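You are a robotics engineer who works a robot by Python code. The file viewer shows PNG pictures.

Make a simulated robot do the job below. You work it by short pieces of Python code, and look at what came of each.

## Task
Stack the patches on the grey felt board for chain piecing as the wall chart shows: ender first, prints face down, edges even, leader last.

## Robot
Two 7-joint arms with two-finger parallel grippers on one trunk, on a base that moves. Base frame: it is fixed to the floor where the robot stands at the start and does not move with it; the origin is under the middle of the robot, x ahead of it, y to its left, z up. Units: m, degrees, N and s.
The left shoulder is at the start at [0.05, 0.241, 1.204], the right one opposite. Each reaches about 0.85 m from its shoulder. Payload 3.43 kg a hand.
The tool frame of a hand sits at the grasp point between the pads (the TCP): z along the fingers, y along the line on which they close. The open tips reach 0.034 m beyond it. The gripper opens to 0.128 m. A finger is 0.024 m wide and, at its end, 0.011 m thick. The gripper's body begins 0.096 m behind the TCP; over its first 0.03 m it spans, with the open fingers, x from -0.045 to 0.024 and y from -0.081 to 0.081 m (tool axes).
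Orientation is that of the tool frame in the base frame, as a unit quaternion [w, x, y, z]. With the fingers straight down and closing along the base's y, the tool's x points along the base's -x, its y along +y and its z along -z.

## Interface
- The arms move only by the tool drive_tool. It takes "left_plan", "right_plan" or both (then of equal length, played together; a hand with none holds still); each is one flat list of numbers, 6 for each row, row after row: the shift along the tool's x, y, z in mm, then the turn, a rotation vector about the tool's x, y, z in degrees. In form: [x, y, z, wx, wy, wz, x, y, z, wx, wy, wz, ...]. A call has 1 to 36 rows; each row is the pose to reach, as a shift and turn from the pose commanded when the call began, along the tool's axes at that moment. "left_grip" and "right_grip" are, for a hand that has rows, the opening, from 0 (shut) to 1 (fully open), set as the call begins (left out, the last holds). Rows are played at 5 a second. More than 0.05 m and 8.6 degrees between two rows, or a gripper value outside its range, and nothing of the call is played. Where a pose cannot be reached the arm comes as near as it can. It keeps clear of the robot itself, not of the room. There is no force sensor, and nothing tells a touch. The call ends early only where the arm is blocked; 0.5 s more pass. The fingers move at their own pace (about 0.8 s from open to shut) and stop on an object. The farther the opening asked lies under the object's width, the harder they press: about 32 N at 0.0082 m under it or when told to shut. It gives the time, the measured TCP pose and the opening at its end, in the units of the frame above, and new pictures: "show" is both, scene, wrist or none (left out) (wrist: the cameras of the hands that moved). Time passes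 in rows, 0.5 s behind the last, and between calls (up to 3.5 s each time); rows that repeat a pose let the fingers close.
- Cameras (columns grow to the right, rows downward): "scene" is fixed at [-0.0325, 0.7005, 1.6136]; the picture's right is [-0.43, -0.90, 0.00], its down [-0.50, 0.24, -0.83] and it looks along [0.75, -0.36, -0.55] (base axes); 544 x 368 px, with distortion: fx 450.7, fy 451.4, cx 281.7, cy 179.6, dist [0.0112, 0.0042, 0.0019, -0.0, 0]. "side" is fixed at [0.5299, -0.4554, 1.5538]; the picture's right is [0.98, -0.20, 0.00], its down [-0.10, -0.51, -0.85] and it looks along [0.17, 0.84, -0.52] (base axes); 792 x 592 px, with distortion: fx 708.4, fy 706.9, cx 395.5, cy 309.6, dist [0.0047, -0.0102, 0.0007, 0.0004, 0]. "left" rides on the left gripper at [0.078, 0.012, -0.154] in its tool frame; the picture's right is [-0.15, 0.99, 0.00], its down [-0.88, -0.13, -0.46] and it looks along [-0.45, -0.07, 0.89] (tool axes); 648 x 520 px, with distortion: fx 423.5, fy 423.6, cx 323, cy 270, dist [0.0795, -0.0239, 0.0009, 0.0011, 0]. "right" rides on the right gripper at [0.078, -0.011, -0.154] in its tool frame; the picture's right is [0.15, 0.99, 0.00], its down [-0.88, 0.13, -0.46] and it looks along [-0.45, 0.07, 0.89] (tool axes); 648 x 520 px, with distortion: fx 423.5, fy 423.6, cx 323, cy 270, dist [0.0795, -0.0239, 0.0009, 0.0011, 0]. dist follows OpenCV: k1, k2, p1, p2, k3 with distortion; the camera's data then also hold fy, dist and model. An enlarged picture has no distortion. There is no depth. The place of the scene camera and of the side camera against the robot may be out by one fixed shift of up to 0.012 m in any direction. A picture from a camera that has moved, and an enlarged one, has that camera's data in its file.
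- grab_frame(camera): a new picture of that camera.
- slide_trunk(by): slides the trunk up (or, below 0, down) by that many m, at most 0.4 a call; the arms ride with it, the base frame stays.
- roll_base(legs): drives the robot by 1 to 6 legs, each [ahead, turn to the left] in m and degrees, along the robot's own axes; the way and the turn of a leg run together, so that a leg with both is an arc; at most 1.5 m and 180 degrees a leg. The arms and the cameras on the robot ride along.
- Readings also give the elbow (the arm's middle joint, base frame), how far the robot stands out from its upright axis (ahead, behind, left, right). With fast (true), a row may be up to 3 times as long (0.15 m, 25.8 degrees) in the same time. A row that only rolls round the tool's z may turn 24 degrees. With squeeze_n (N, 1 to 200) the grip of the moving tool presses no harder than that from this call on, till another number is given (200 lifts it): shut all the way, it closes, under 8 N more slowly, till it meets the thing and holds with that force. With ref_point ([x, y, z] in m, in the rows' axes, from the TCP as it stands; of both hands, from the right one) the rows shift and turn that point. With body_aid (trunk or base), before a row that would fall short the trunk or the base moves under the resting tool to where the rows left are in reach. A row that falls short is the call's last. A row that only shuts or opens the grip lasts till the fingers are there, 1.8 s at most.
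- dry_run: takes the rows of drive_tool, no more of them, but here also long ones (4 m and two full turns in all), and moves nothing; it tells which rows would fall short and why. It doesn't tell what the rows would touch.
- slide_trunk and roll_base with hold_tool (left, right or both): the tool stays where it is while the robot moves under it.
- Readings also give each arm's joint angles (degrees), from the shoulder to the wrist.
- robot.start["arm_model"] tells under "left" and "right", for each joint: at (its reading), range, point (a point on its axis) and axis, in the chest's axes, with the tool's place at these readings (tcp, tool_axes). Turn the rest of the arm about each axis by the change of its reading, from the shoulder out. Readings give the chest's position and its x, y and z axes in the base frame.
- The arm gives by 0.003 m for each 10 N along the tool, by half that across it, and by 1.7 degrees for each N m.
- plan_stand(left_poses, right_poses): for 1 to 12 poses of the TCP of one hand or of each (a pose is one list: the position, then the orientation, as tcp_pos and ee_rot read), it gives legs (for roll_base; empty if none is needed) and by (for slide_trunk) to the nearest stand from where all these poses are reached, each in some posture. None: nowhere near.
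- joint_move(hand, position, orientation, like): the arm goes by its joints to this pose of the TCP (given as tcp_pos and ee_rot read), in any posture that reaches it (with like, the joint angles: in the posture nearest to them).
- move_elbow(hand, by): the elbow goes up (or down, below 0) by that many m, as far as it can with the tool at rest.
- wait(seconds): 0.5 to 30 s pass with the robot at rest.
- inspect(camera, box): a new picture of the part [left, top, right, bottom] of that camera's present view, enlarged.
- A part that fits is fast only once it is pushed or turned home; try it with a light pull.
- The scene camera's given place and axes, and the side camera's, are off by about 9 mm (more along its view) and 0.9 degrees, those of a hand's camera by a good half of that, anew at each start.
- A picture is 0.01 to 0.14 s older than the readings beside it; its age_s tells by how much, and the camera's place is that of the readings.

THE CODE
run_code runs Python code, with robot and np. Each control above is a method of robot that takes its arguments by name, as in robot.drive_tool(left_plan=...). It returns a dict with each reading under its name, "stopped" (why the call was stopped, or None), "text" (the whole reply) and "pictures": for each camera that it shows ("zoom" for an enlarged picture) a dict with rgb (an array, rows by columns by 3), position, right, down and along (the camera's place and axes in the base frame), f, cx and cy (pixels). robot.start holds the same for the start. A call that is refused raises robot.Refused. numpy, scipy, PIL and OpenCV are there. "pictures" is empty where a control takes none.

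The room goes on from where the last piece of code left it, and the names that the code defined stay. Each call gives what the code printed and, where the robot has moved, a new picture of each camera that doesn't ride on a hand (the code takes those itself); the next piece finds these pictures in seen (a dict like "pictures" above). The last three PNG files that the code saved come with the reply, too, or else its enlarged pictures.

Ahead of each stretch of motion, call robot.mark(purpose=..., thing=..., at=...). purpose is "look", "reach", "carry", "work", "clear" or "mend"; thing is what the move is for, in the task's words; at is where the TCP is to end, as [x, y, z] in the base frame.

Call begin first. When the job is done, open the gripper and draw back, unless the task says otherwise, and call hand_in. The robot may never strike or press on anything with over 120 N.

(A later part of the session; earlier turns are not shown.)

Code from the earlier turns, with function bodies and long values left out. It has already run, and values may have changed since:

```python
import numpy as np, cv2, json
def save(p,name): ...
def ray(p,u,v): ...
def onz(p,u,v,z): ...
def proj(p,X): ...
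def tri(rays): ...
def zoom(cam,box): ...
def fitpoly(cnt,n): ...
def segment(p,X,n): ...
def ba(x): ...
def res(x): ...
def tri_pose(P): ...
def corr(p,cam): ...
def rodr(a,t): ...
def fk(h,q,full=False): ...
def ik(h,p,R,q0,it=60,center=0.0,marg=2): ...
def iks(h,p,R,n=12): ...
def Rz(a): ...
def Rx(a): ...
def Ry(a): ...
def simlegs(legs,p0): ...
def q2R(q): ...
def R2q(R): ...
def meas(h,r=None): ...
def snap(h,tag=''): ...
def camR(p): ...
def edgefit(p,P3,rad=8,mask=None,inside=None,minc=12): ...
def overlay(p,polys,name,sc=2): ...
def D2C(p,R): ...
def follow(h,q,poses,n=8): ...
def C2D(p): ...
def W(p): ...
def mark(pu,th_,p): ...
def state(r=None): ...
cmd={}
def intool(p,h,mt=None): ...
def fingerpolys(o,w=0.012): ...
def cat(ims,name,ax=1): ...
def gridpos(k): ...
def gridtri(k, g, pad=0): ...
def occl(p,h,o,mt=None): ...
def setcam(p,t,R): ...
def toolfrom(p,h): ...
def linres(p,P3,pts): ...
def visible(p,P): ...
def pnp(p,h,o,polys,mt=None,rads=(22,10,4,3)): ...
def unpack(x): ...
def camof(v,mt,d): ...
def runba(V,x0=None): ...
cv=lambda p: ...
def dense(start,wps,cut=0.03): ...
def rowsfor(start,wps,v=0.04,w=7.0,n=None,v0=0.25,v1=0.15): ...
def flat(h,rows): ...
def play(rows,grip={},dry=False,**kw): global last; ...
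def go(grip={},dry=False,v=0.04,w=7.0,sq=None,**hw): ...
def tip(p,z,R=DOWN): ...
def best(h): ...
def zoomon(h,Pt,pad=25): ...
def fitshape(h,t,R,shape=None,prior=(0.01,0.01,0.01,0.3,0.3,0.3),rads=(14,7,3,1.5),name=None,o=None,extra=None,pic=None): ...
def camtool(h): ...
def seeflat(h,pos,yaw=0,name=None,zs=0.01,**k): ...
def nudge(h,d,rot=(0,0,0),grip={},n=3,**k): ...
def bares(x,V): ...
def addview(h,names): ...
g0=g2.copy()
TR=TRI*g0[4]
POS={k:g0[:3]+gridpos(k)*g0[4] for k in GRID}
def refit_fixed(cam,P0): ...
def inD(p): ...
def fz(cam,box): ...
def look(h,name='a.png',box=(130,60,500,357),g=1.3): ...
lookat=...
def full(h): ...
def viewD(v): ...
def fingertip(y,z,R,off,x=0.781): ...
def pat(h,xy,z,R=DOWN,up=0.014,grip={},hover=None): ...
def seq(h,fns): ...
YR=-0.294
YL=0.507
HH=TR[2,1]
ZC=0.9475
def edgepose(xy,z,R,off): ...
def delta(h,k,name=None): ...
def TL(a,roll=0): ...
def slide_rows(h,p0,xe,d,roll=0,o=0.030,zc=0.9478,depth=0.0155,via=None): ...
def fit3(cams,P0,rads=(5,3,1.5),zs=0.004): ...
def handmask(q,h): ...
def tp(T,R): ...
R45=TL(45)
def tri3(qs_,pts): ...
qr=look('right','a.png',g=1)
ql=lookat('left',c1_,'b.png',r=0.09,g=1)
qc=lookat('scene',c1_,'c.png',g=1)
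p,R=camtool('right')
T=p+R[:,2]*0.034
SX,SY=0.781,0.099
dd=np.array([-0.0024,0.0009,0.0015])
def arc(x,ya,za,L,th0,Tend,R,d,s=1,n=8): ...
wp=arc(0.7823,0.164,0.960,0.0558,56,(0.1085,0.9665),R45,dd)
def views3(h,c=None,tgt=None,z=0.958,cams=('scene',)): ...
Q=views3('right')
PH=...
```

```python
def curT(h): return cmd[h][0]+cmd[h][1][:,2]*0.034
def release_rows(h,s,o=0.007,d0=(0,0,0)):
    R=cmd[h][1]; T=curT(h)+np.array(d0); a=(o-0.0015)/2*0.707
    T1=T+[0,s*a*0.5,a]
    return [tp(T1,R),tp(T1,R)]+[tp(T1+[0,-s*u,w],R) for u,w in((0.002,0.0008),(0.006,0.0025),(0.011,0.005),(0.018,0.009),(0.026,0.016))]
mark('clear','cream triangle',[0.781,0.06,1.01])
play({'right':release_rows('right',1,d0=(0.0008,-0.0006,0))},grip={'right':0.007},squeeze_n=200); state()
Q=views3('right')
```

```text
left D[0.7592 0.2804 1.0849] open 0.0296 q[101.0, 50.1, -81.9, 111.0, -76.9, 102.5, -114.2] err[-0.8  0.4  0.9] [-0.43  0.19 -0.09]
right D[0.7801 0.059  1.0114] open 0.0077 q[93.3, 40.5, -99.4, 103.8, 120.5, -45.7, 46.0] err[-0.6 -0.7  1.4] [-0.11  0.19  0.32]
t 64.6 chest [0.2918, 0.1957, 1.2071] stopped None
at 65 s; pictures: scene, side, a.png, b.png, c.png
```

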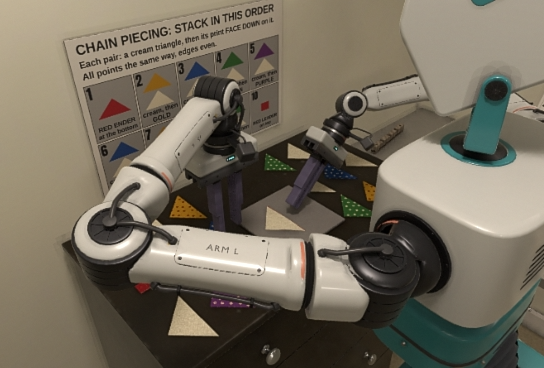

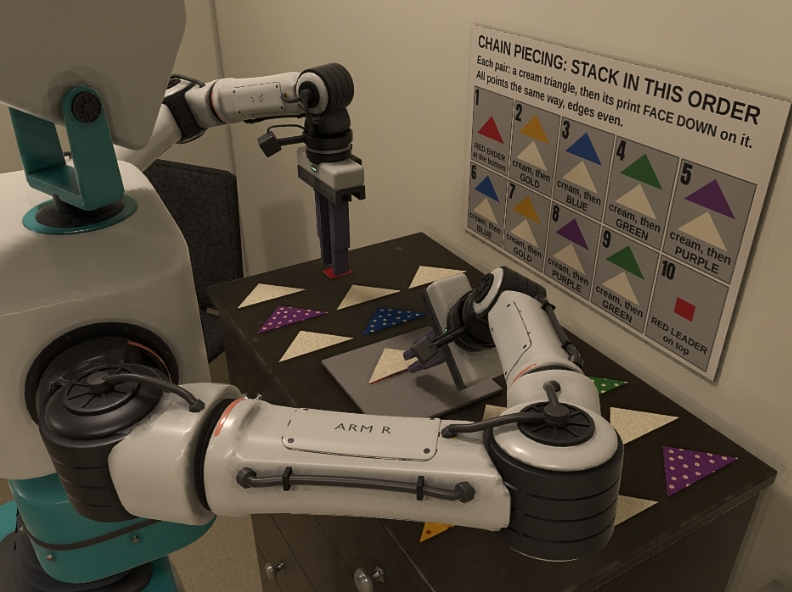

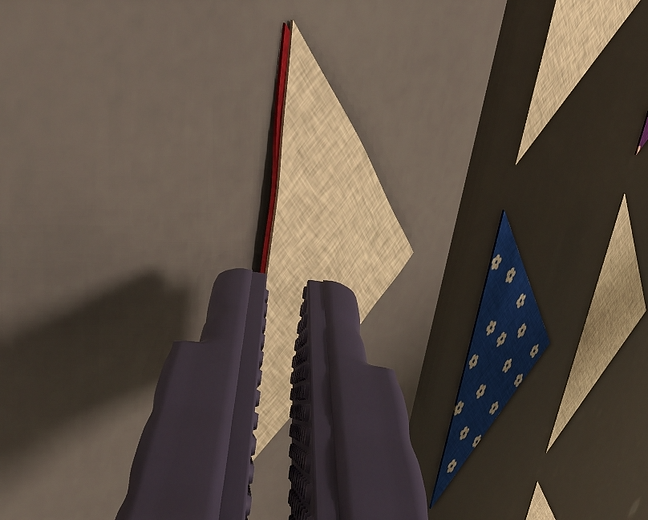

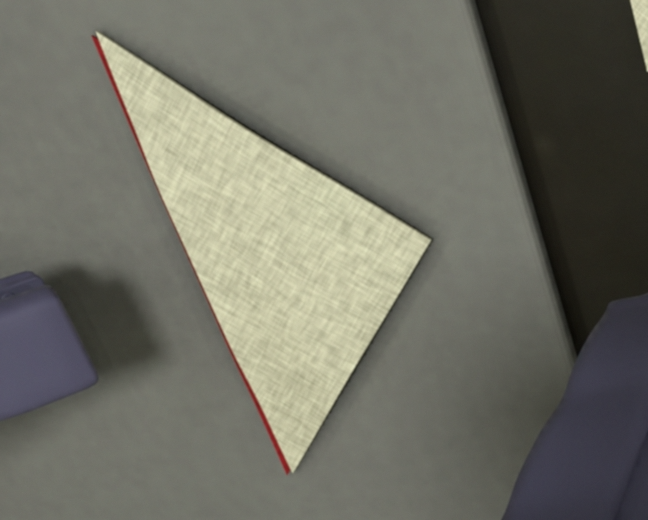

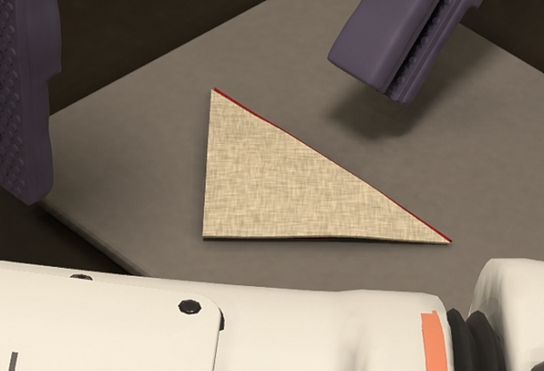

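```python
PH=tri3([Q['left'],Q['scene'],Q['right']],[[(97,31),(446,242),(293,20)],[(293,473),(211,89),None],[(431,239),(203,235),(413,252)],[(93,35),(452,241),(284,23)]])
def approach(h,k,roll=0,via=(),depth=0.0155,other=None):
    s=1 if h=='right' else -1; p0=np.array([POS[k][0],POS[k][1]-s*HH+s*depth]); off=s*0.015*(1 if roll==0 else -1); R=TL(-s*1.5,roll)
    mark('reach',NAME(k),edgepose(p0,ZC,R,off)[0])
    wp=list(via)+[edgepose(p0,0.995,R,off),edgepose(p0,0.962,R,off)]
    a={h:wp}; a.update(other or {})
    go(grip={h:0.030},sq=200,**a); state()
    return p0,delta(h,k,name='a.png')
def NAME(k): return {'c':'cream triangle','go':'gold print','bl':'blue print','gr':'green print','pu':'purple print','le':'red leader'}['c' if k[0]=='c' else k[:2]]
p0,dR=approach('right','goldR',via=[tp([0.76,0.02,1.01],TL(35))])
```

```text
[0.7195 0.1021 0.9575] [1.3 0.3 1.4]
[0.8427 0.1023 0.9576] [0. 0.]
[0.7809 0.1636 0.9592] [1.2 0.8 1.9]
[0.72   0.0997 0.9565] [0.9 1.  1.8]
left D[0.7592 0.2804 1.0848] open 0.0296 q[102.4, 50.2, -83.5, 111.0, -76.3, 101.7, -114.4] err[-0.8  0.4  0.8] [-0.43  0.19 -0.09]
right D[ 0.6973 -0.1638  0.9961] open 0.0295 q[115.5, 55.4, -113.8, 124.0, 99.7, -81.4, 61.6] err[-0.3 -0.7 -0.3] [ 0.09 -0.1   0.27]
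t 67.2 chest [0.2917, 0.1962, 1.206] stopped None
 in tool [-0.2 31.7 46.3] D [ 0.6996 -0.1343  0.949 ] yaw 0.04 [40, 15, 40] 0.03 | tool-cmd [ 1.7 -1.6 -0.3] [ 0.02 -0.17  0.22]
 cmd = real + [0.2 0.8 1.1]
at 67 s; pictures: scene, side, a.png
```

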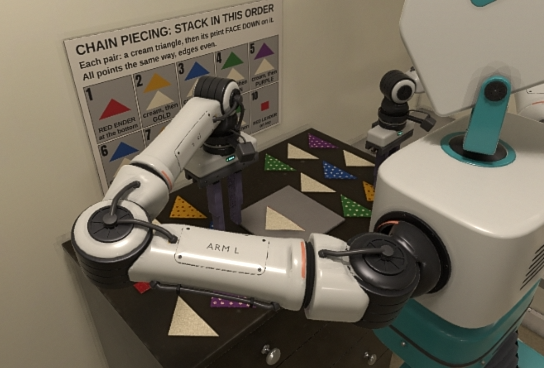

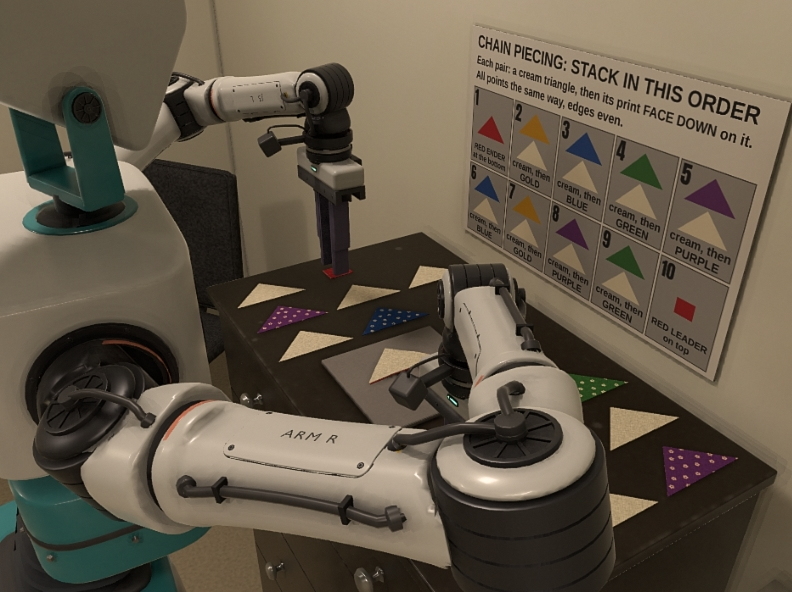

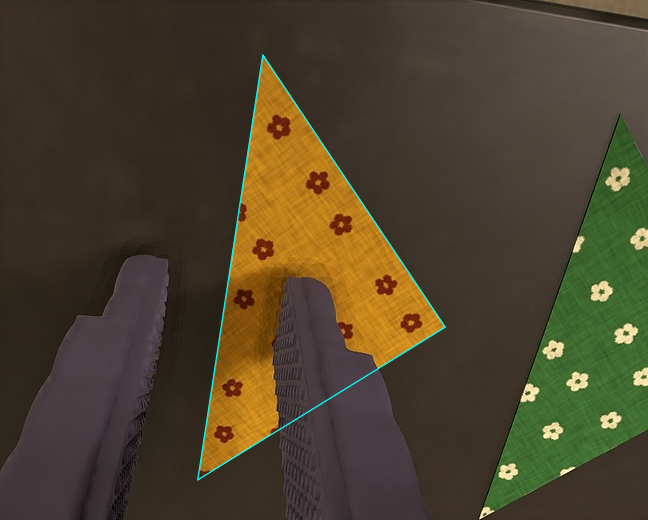

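```python
def carry_wp(h,x0,roll0,roll1,Tend):
    s=1 if h=='right' else -1; ye=YR if s>0 else YL; zc=max(1.04,Tend[2]+0.015)
    if roll0==roll1:
        R=TL(s*45,roll0); return [tp([x0,ye+s*0.01,1.02],R),tp([Tend[0],Tend[1]-s*0.09,zc],R),tp(Tend,R)]
    wp=[tp([x0,ye+s*0.01,1.015],TL(s*42,roll0))]
    a=np.array([x0,ye+s*0.01,zc]); b=np.array([Tend[0],Tend[1]-s*0.01,zc])
    for f in np.linspace(0,1,7)[1:]:
        wp.append(tp(a+(b-a)*f,TL(s*(45-28*np.sin(np.pi*f)**0.8 if f<1 else 45),roll0+(roll1-roll0)*f)))
    return wp+[tp(Tend,TL(s*45,roll1))]
def take(h,k,p0,d,xe,roll=0,via=None,check=None,**kw):
    A,Cq=slide_rows(h,p0,xe,d,roll,via=via,**kw); s=1 if h=='right' else -1
    if check:
        t=play({h:A+Cq+rowsfor(Cq[-1],check)},dry=True)
        if 'short' in t: raise RuntimeError('reach')
    mark('work',NAME(k),A[-1][0]); play({h:A})
    dep=kw.get('depth',0.0155); ye=YR if s>0 else YL
    X,yaw,p,R=seeflat(h,np.array([xe,ye-s*(dep-0.003)+s*HH,g0[2]]),zs=0.002,name='a.png'); ov=s*(ye-(X[1]-s*HH)); print('overhang',round(ov,4)); 
    if abs(ov-(dep-0.003))>0.004 or abs(yaw)>4: raise RuntimeError('check the slide')
    mark('reach',NAME(k),Cq[-1][0]); play({h:Cq}); play({h:[cmd[h]]},grip={h:0.0},squeeze_n=12); state(); look(h,'b.png',g=1)
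hov=np.array([0.780,0.112,1.024])
take('right','goldR',p0,dR,POS['goldR'][0],check=carry_wp('right',0.70,0,-180,hov)+[tp([0.78,0.108,0.968],TL(45,-180))])
```

```text
61 rows: every row is in reach
 in tool [ 0.4 26.3 46.7] D [ 0.7002 -0.275   0.9497] yaw -0.19 [32, 12, 40] 0.15 | tool-cmd [ 2.5 -1.8  0.9] [ 0.4  -0.15 -0.14]
overhang 0.0121
left D[0.7592 0.2803 1.0849] open 0.0296 q[102.3, 50.2, -83.6, 111.0, -76.4, 101.6, -114.4] err[-0.8  0.3  0.9] [-0.43  0.19 -0.09]
right D[ 0.6994 -0.3183  0.976 ] open 0.002 q[102.5, 85.2, -115.2, 88.6, 137.1, -81.0, -9.0] err[ 1.5 -1.1  0.1] [-0.02  0.09 -0.08]
t 75.7 chest [0.2908, 0.1965, 1.207] stopped None
at 76 s; pictures: scene, side, a.png, b.png
```

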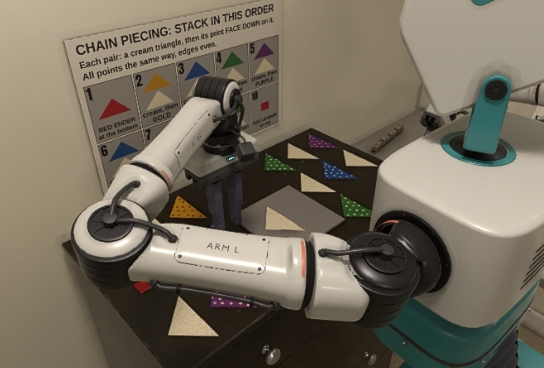

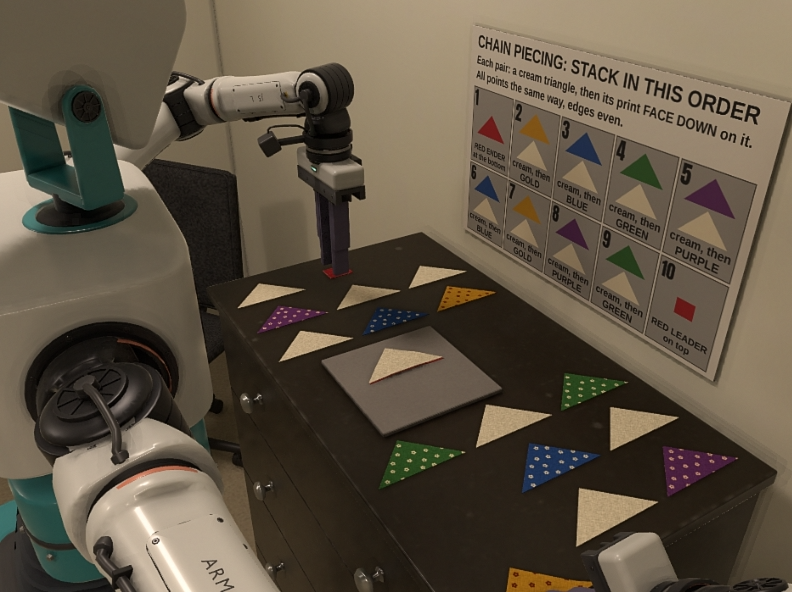

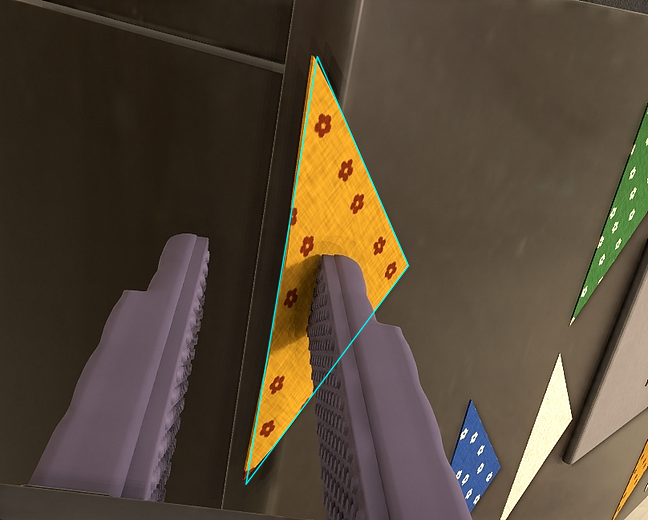

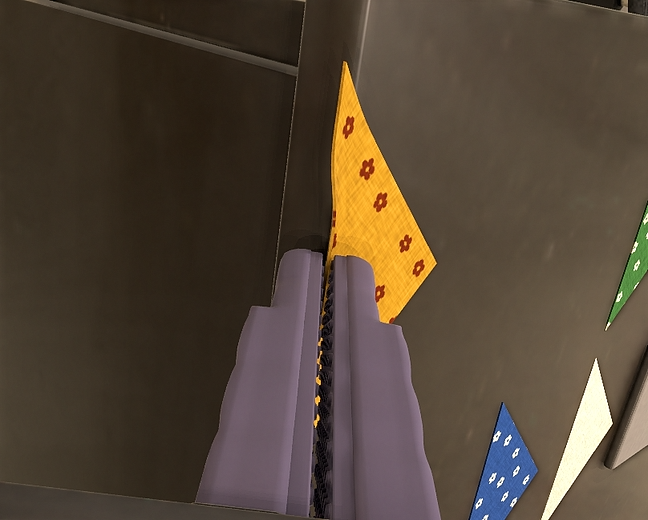

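```python
mark('carry','gold print',[0.781,0.085,0.99])
go(right=carry_wp('right',0.70,0,-180,hov),w=8.0); state()
def hang(h,z=0.99):
    c=np.array([SX,SY+0.02,z]); Q={}
    Q['right']=lookat('right',c,'a.png',r=0.085,g=1); Q['left']=lookat('left',c,'b.png',r=0.1,g=1); Q['scene']=lookat('scene',c,'c.png',g=1)
    p,R=camtool(h); print('T',(p+R[:,2]*0.034).round(4),'cmdT',curT(h).round(4)); return Q
Q=hang('right')
```

```text
left D[0.7593 0.2801 1.0847] open 0.0296 q[102.0, 50.1, -83.2, 111.0, -76.5, 101.9, -114.3] err[-0.7  0.1  0.7] [-0.43  0.19 -0.09]
right D[0.7807 0.0883 1.0492] open 0.002 q[90.2, 36.7, -88.6, 103.2, 113.9, -52.1, -124.2] err[0.7 0.3 1.2] [-0.05 -0.06 -0.02]
t 82.0 chest [0.2905, 0.196, 1.2056] stopped None
T [0.7798 0.1124 1.0241] cmdT [0.78  0.112 1.024]
at 82 s; pictures: scene, side, a.png, b.png, c.png
```

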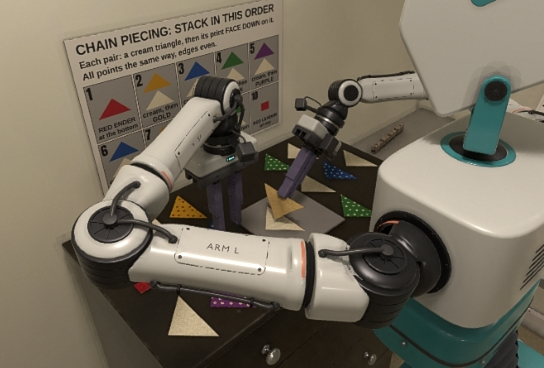

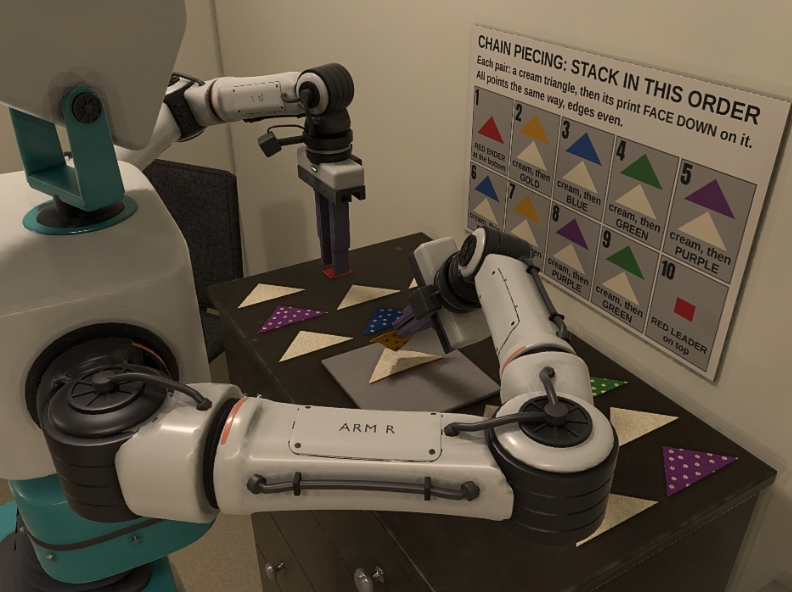

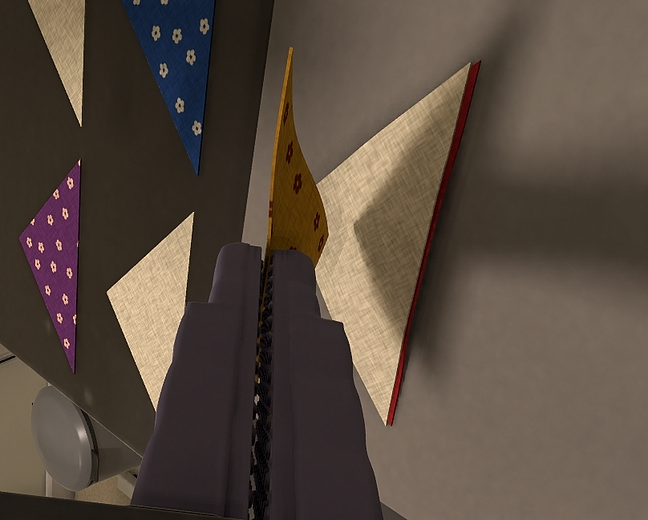

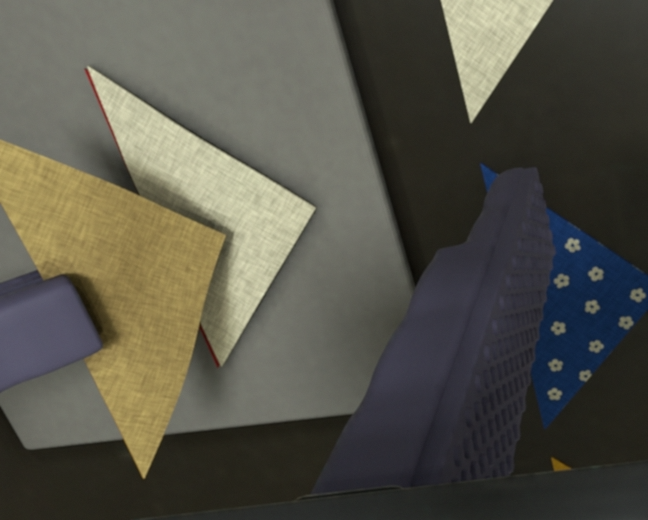

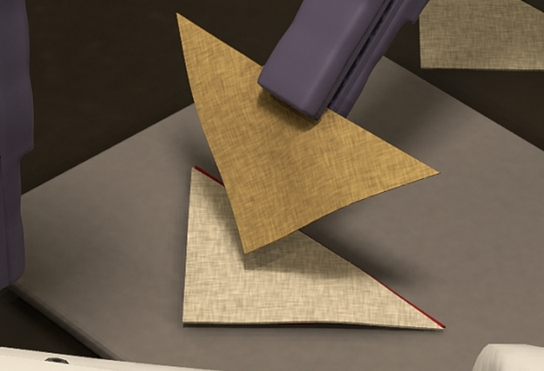

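```python
PH=tri3([Q['left'],Q['scene'],Q['right']],[[(144,479),(177,12),(291,47)],[(224,233),(246,253),None],[(88,66),(440,329),None],[(316,207),(183,322),None]])
p,R=camtool('right'); T=p+R[:,2]*0.034; print(((PH[:2]-T)*1e3).round(1))
o,d=ray(Q['scene'],440,173); print(((o+d*(PH[0][1]-o[1])/d[1]-T)*1e3).round(1))
```

```text
[0.842  0.1094 1.0291] [0.1 0.7 0.6]
[0.7807 0.1335 0.9711] [0.1 0.1]
[0.7185 0.1021 0.9575] [0.4 0.4]
[0.78   0.1636 0.9584] [0.1 0.1]
[[ 62.2  -3.1   5. ]
 [  0.9  21.1 -53.1]]
[-64.3  -3.1   4.2]
at 82 s; pictures: none, as the robot has not moved
```

```python
AY=0.1615; AX=0.7806
def lay(h,far,ztop,ytarget,xtarget,s=1,back=0.0027,lift=0.0095,over=0.003):
    """far: the hanging end (point or middle of the long edge) as measured"""
    v=far-curT(h); L=np.hypot(v[1],v[2]); th0=np.degrees(np.arctan2(-v[2],s*v[1])); print('L',round(L,4),'th',round(th0,1),'dx',round(v[0],4))
    wp=arc(xtarget-v[0],ytarget+s*over,ztop+0.001,L,th0,(ytarget-s*(L-back),ztop+lift),cmd[h][1],np.zeros(3),s=s)
    go(v=0.012,**{h:wp}); state()
lay('right',PH[1],0.9595,AY,AX)
Q=views3('right')
```

```text
L 0.0572 th 67.9 dx 0.0007
left D[0.7592 0.2802 1.0848] open 0.0296 q[102.5, 50.0, -82.9, 110.6, -76.0, 102.4, -114.4] err[-0.8  0.2  0.8] [-0.43  0.19 -0.09]
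right D[0.7807 0.082  0.9938] open 0.002 q[85.2, 37.4, -91.3, 102.9, 111.0, -48.2, -127.7] err[ 0.8 -1.   0.8] [-0.04 -0.01 -0.13]
t 84.6 chest [0.291, 0.1959, 1.2013] stopped None
at 85 s; pictures: scene, side, a.png, b.png, c.png
```

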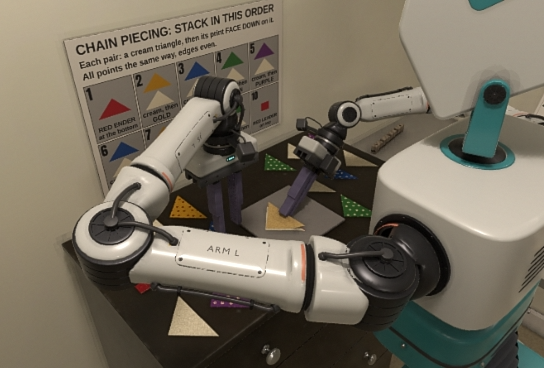

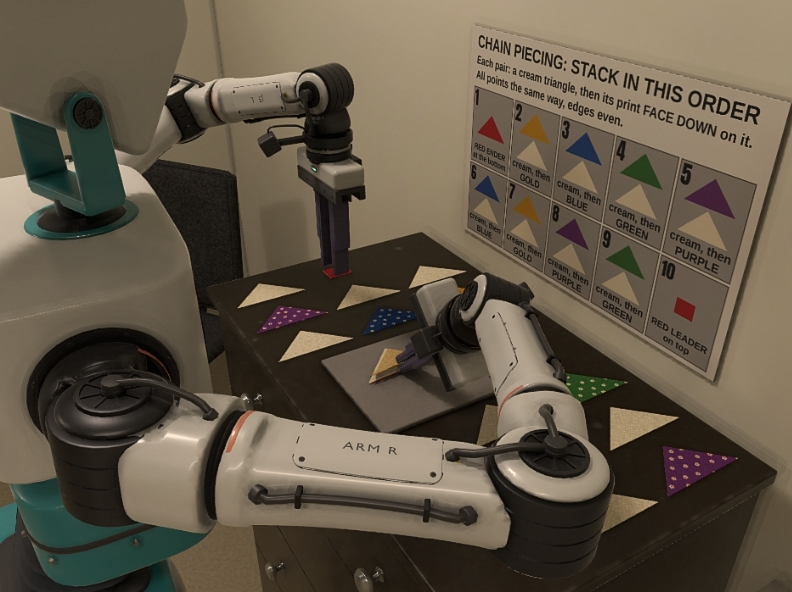

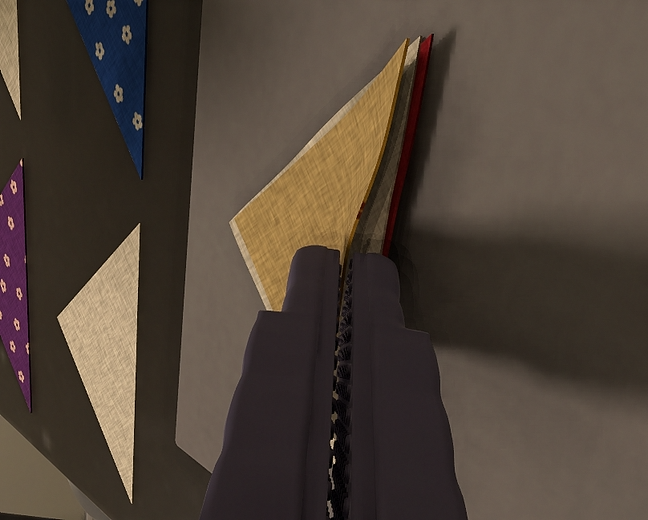

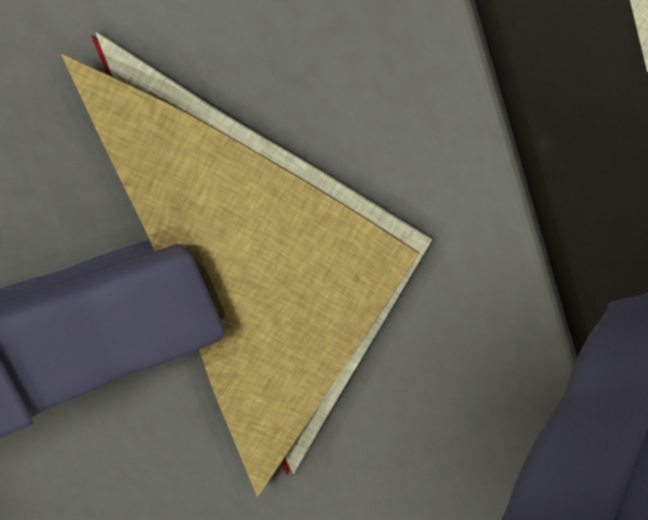

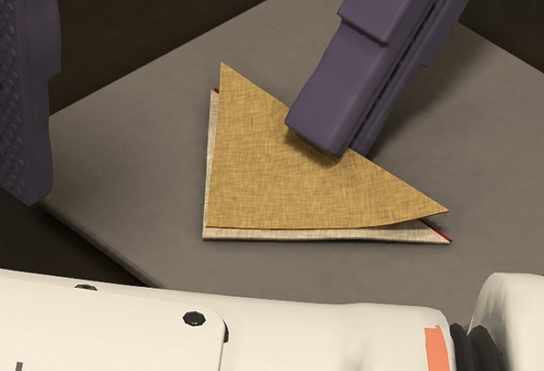

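```python
PH=tri3([Q['left'],Q['scene']],[[(61,54),(449,210)],[(258,497),(221,61)],[(420,252),(210,225)],[(431,239),(203,235)],[(97,31),(446,242)],[(293,473),(211,89)]])
```

```text
[0.7203 0.1003 0.9703] [0.1 0.1]
[0.8428 0.097  0.968 ] [0. 0.]
[0.782  0.1594 0.9597] [0.9 0.9]
[0.7793 0.1642 0.9599] [0.1 0.1]
[0.7179 0.1035 0.9592] [0.4 0.4]
[0.8422 0.1027 0.9581] [0.1 0.1]
at 85 s; pictures: none, as the robot has not moved
```

```python
nudge('right',[-0.0005,0.0025,-0.0005],(0,0,1.3),n=2); state()
Q=views3('right')
```

```text
left D[0.7592 0.2802 1.0849] open 0.0296 q[102.5, 50.0, -82.9, 110.6, -76.0, 102.4, -114.4] err[-0.8  0.2  0.9] [-0.43  0.19 -0.09]
right D[0.7795 0.0857 0.9927] open 0.002 q[84.8, 36.6, -90.8, 102.0, 111.8, -49.1, -129.4] err[-0.4  0.2  0.2] [ 0.04 -0.04 -0.18]
t 85.3 chest [0.291, 0.1959, 1.2013] stopped None
at 85 s; pictures: scene, side, a.png, b.png, c.png
```

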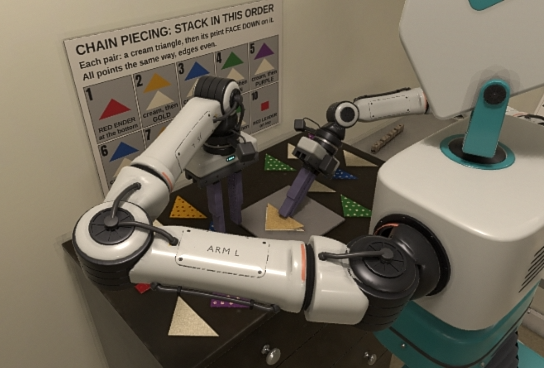

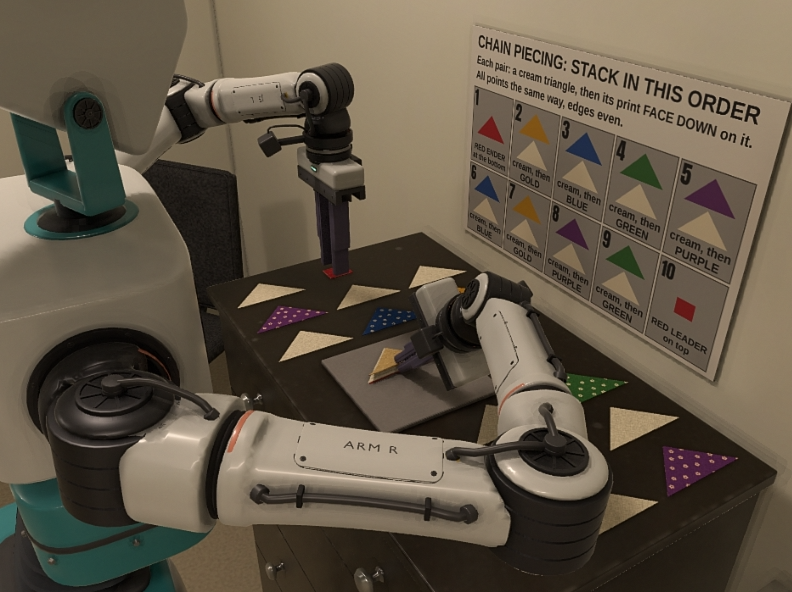

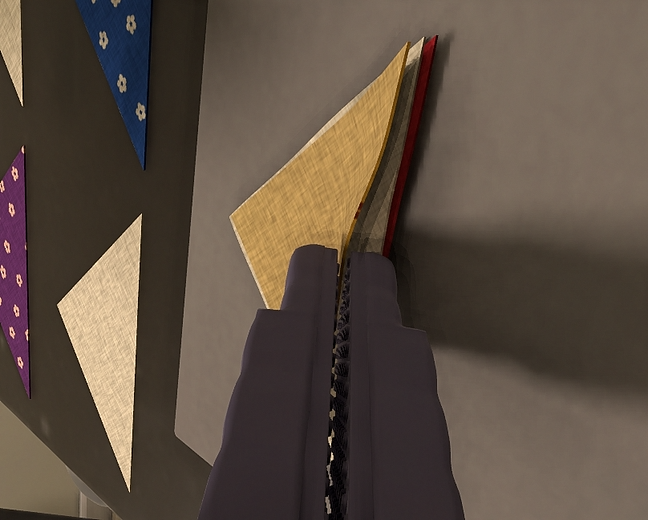

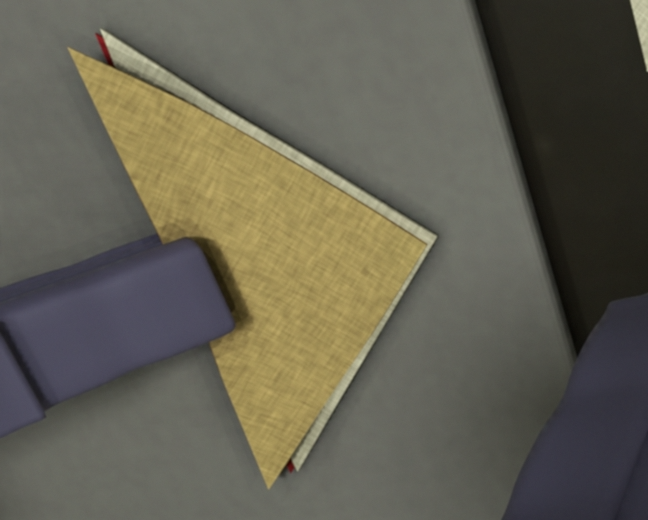

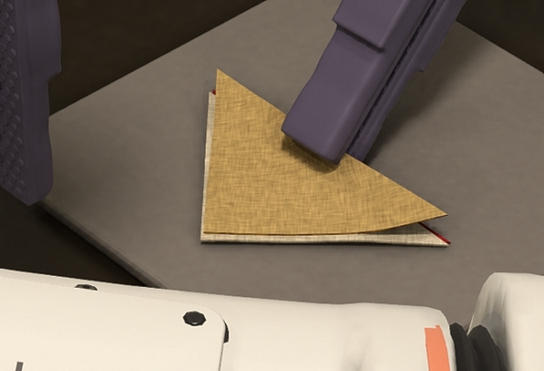

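```python
mark('clear','gold print',[0.781,0.06,1.01])
play({'right':release_rows('right',1,d0=(0,0,0.001))},grip={'right':0.007},squeeze_n=200); state()
Q=views3('right')
```

```text
left D[0.7592 0.2803 1.0849] open 0.0296 q[102.5, 50.0, -82.9, 110.6, -76.0, 102.4, -114.4] err[-0.8  0.3  0.9] [-0.43  0.19 -0.09]
right D[0.7801 0.0602 1.0121] open 0.0077 q[85.6, 40.7, -88.3, 103.5, 114.2, -52.7, -131.1] err[ 0.1 -0.3  0.6] [ 0.04 -0.04 -0.18]
t 87.1 chest [0.291, 0.1959, 1.2013] stopped None
at 87 s; pictures: scene, side, a.png, b.png, c.png
```

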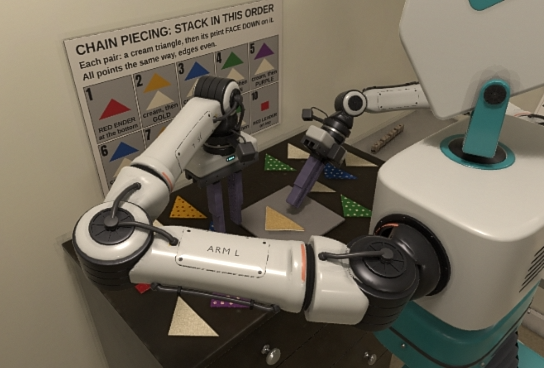

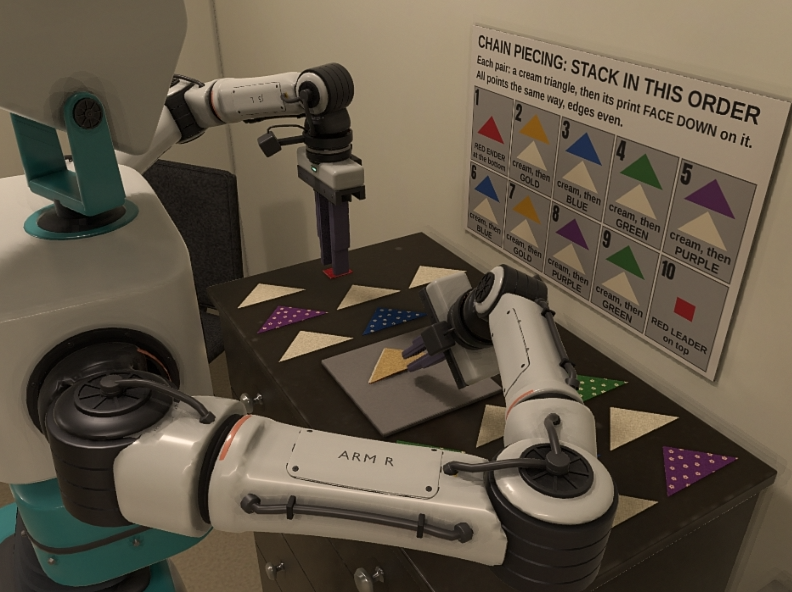

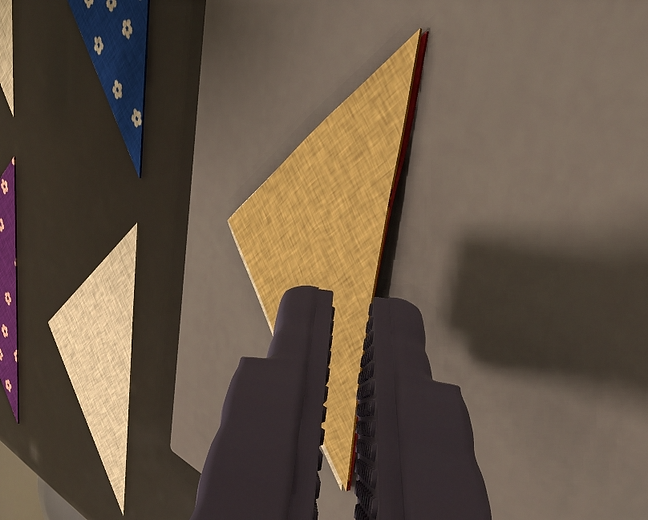

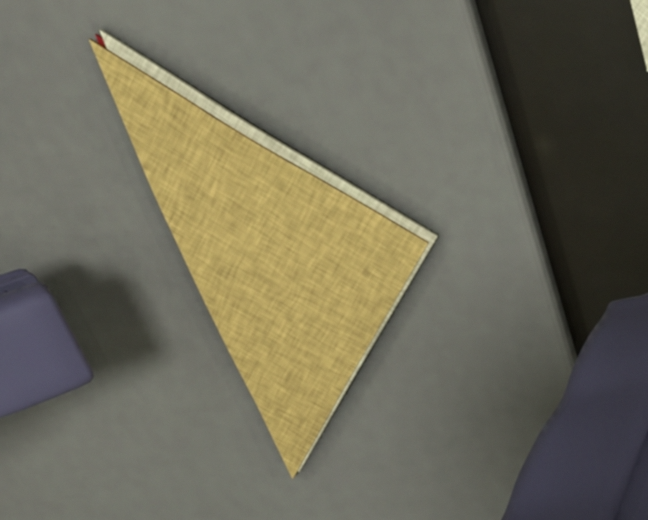

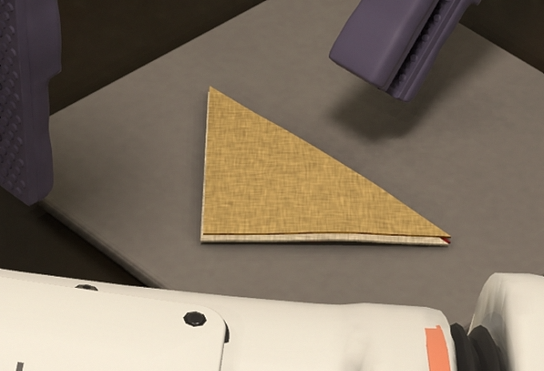

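```python
PH=tri3([Q['left'],Q['scene']],[[(89,39),(452,237)],[(293,478),(210,86)],[(428,242),(205,232)],[(437,236),(202,239)],[(100,29),(445,244)],[(97,33),(451,243)]])
p0,dR=approach('right','c7',roll=-180,via=[tp([0.79,0.02,1.015],TL(35,-180))])
```

```text
[0.7196 0.099  0.9575] [0. 0.]
[0.8439 0.1019 0.9581] [0.1 0.1]
[0.7798 0.1632 0.9602] [0.3 0.3]
[0.7791 0.1652 0.9586] [0.3 0.3]
[0.7177 0.1041 0.9588] [0.4 0.4]
[0.7187 0.1005 0.9561] [0.1 0.1]
left D[0.7591 0.2803 1.0848] open 0.0296 q[102.4, 50.1, -82.9, 110.7, -76.1, 102.2, -114.4] err[-0.9  0.3  0.8] [-0.43  0.19 -0.09]
right D[ 0.8379 -0.2532  0.997 ] open 0.0296 q[100.9, 50.1, -100.8, 86.2, 96.0, -89.0, -147.8] err[0.1 0.  0.6] [0.14 0.23 0.15]
t 89.8 chest [0.2902, 0.1951, 1.2018] stopped None
 in tool [ -1.2 -32.6  45.4] D [ 0.8366 -0.221   0.949 ] yaw 0.06 [40, 40, 13] 0.03 | tool-cmd [ 0.1  0.7 -1.3] [0.12 0.23 0.06]
 cmd = real + [-1.2  1.7  1.9]
at 90 s; pictures: scene, side, a.png
```

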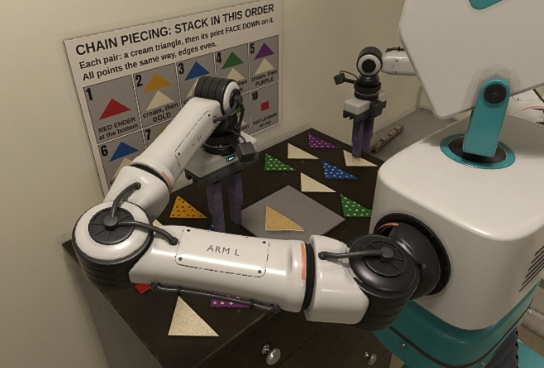

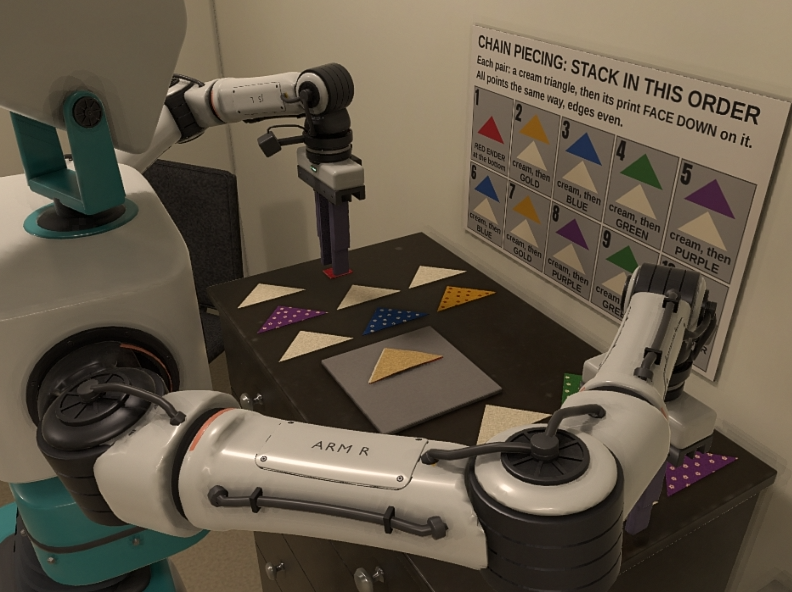

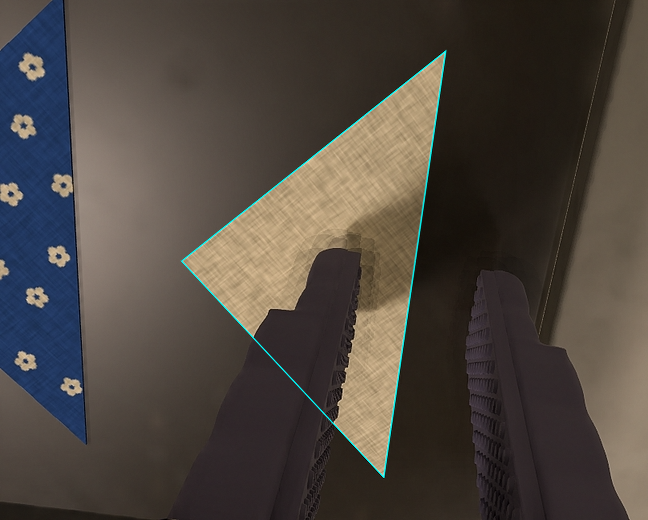

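```python
p,R=cmd['right']; play({'right':[(p,R@Rz(a)) for a in (12,34,57,80,103,126,149,170,180)]}); state()
dR=delta('right','c7')
hov=np.array([0.780,0.112,1.026])
take('right','c7',p0,dR,0.825,check=carry_wp('right',0.82,0,0,hov))
```

```text
left D[0.7593 0.2803 1.0849] open 0.0296 q[102.8, 49.9, -82.7, 110.4, -75.7, 102.7, -114.4] err[-0.7  0.3  0.9] [-0.43  0.19 -0.09]
right D[ 0.8385 -0.2532  0.9968] open 0.0296 q[105.8, 49.5, -107.1, 86.4, 99.4, -86.5, 32.1] err[ 0.7 -0.   0.4] [0.24 0.1  0.02]
t 92.0 chest [0.2918, 0.1955, 1.1982] stopped None
 in tool [ 0.8 31.7 46. ] D [ 0.8383 -0.224   0.9481] yaw 0.14 [40, 15, 40] 0.02 | tool-cmd [ 1.3 -1.4 -1.5] [ 0.18  0.09 -0.06]
 cmd = real + [-0.8  0.7  1.3]
39 rows: every row is in reach
 in tool [ 1.1 25.  43.7] D [ 0.8243 -0.2781  0.9505] yaw -0.03 [33, 12, 40] 0.14 | tool-cmd [ 1.2 -1.8  0.6] [ 0.1   0.21 -0.01]
overhang 0.0152
left D[0.7592 0.2803 1.0848] open 0.0296 q[102.4, 50.0, -82.9, 110.7, -76.1, 102.3, -114.4] err[-0.8  0.3  0.8] [-0.43  0.19 -0.09]
right D[ 0.8246 -0.3181  0.9765] open 0.0019 q[85.9, 60.2, -95.9, 55.4, 138.1, -89.4, -11.9] err[ 0.3 -0.7  0.4] [0.03 0.14 0.08]
t 100.3 chest [0.2908, 0.1966, 1.2021] stopped None
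at 100 s; pictures: scene, side, a.png, b.png
```

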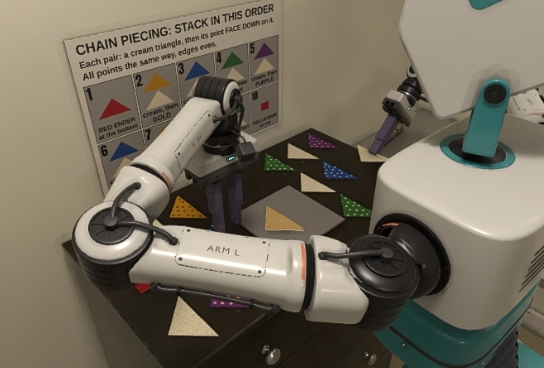

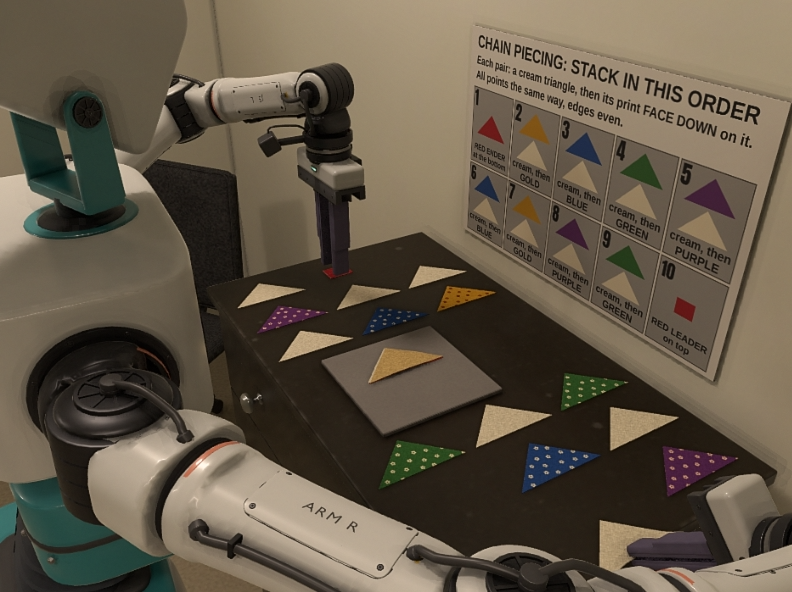

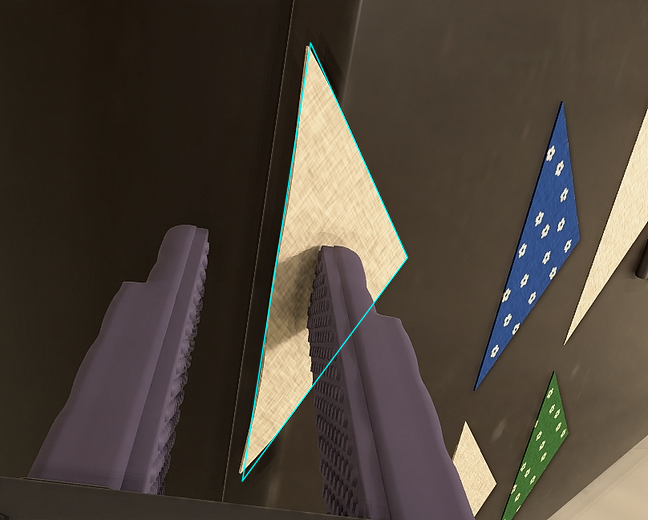

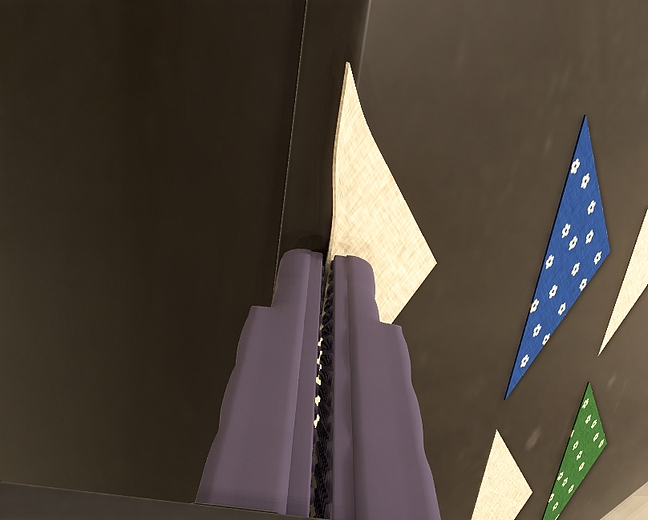

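```python
AY=0.1635; AX=0.780
mark('carry','cream triangle',[0.781,0.085,0.995])
go(right=carry_wp('right',0.82,0,0,hov)); state()
Q=hang('right')
```

```text
left D[0.7598 0.281  1.0849] open 0.0296 q[102.5, 50.0, -82.9, 110.6, -76.0, 102.4, -114.4] err[-0.2  1.   0.9] [-0.43  0.19 -0.09]
right D[0.7809 0.0866 1.0505] open 0.0019 q[99.6, 36.4, -99.3, 103.1, 123.3, -46.3, 51.0] err[ 0.9 -1.3  0.5] [-0.    0.19 -0.04]
t 103.8 chest [0.2912, 0.1961, 1.1999] stopped None
T [0.7796 0.1091 1.0244] cmdT [0.78  0.112 1.026]
at 104 s; pictures: scene, side, a.png, b.png, c.png
```

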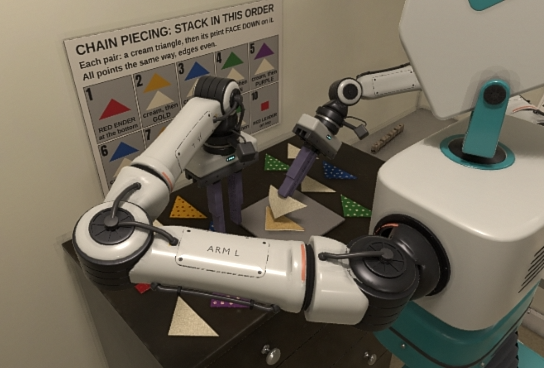

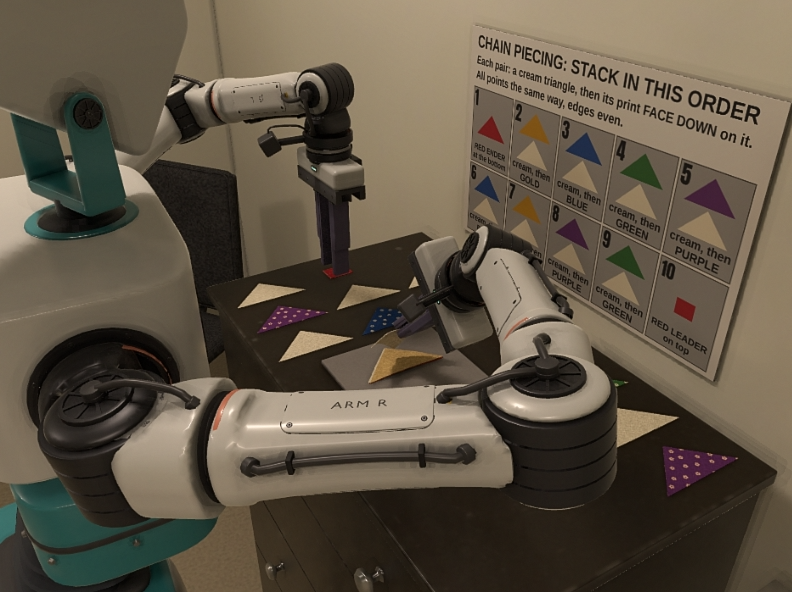

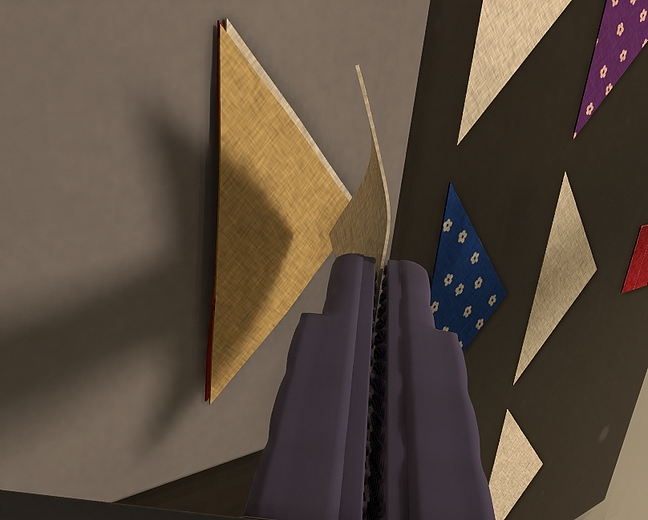

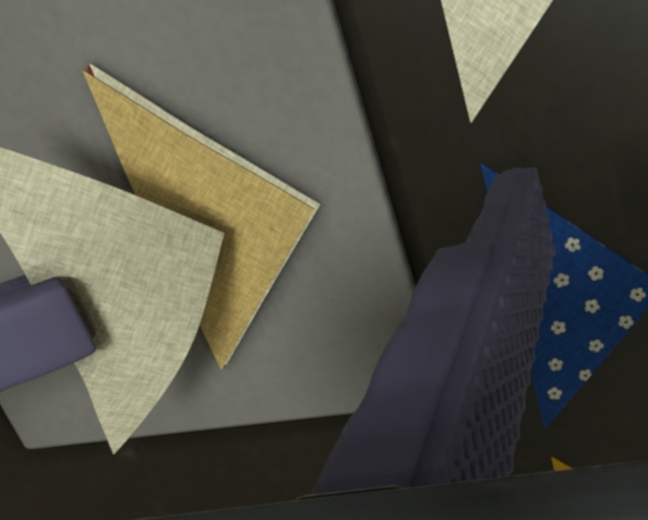

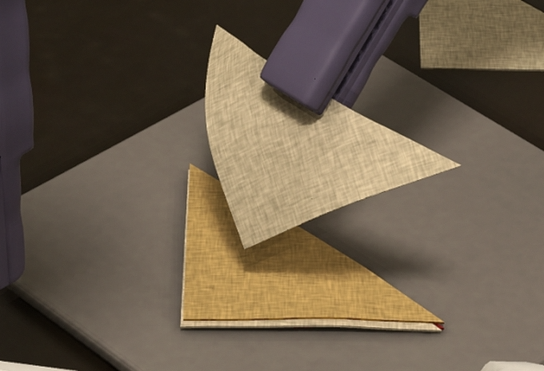

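```python
PH=tri3([Q['left'],Q['scene']],[[(223,232),(245,248)],[(113,455),(217,25)]])
lay('right',PH[0],0.961,AY,AX,back=0.0036,lift=0.0115)
Q=views3('right')
```

```text
[0.779  0.1356 0.9754] [0.1 0.1]
[0.8406 0.0908 1.0154] [0.3 0.3]
L 0.0559 th 65.0 dx -0.001
left D[0.7599 0.2813 1.0848] open 0.0296 q[102.6, 50.0, -82.9, 110.6, -75.9, 102.4, -114.4] err[-0.1  1.3  0.8] [-0.43  0.19 -0.09]
right D[0.7801 0.0857 0.9973] open 0.0019 q[94.3, 35.8, -102.3, 102.4, 120.1, -41.8, 48.0] err[-1.  -1.4  0.8] [-0.13  0.06  0.03]
t 106.2 chest [0.2912, 0.1962, 1.1996] stopped None
at 106 s; pictures: scene, side, a.png, b.png, c.png
```

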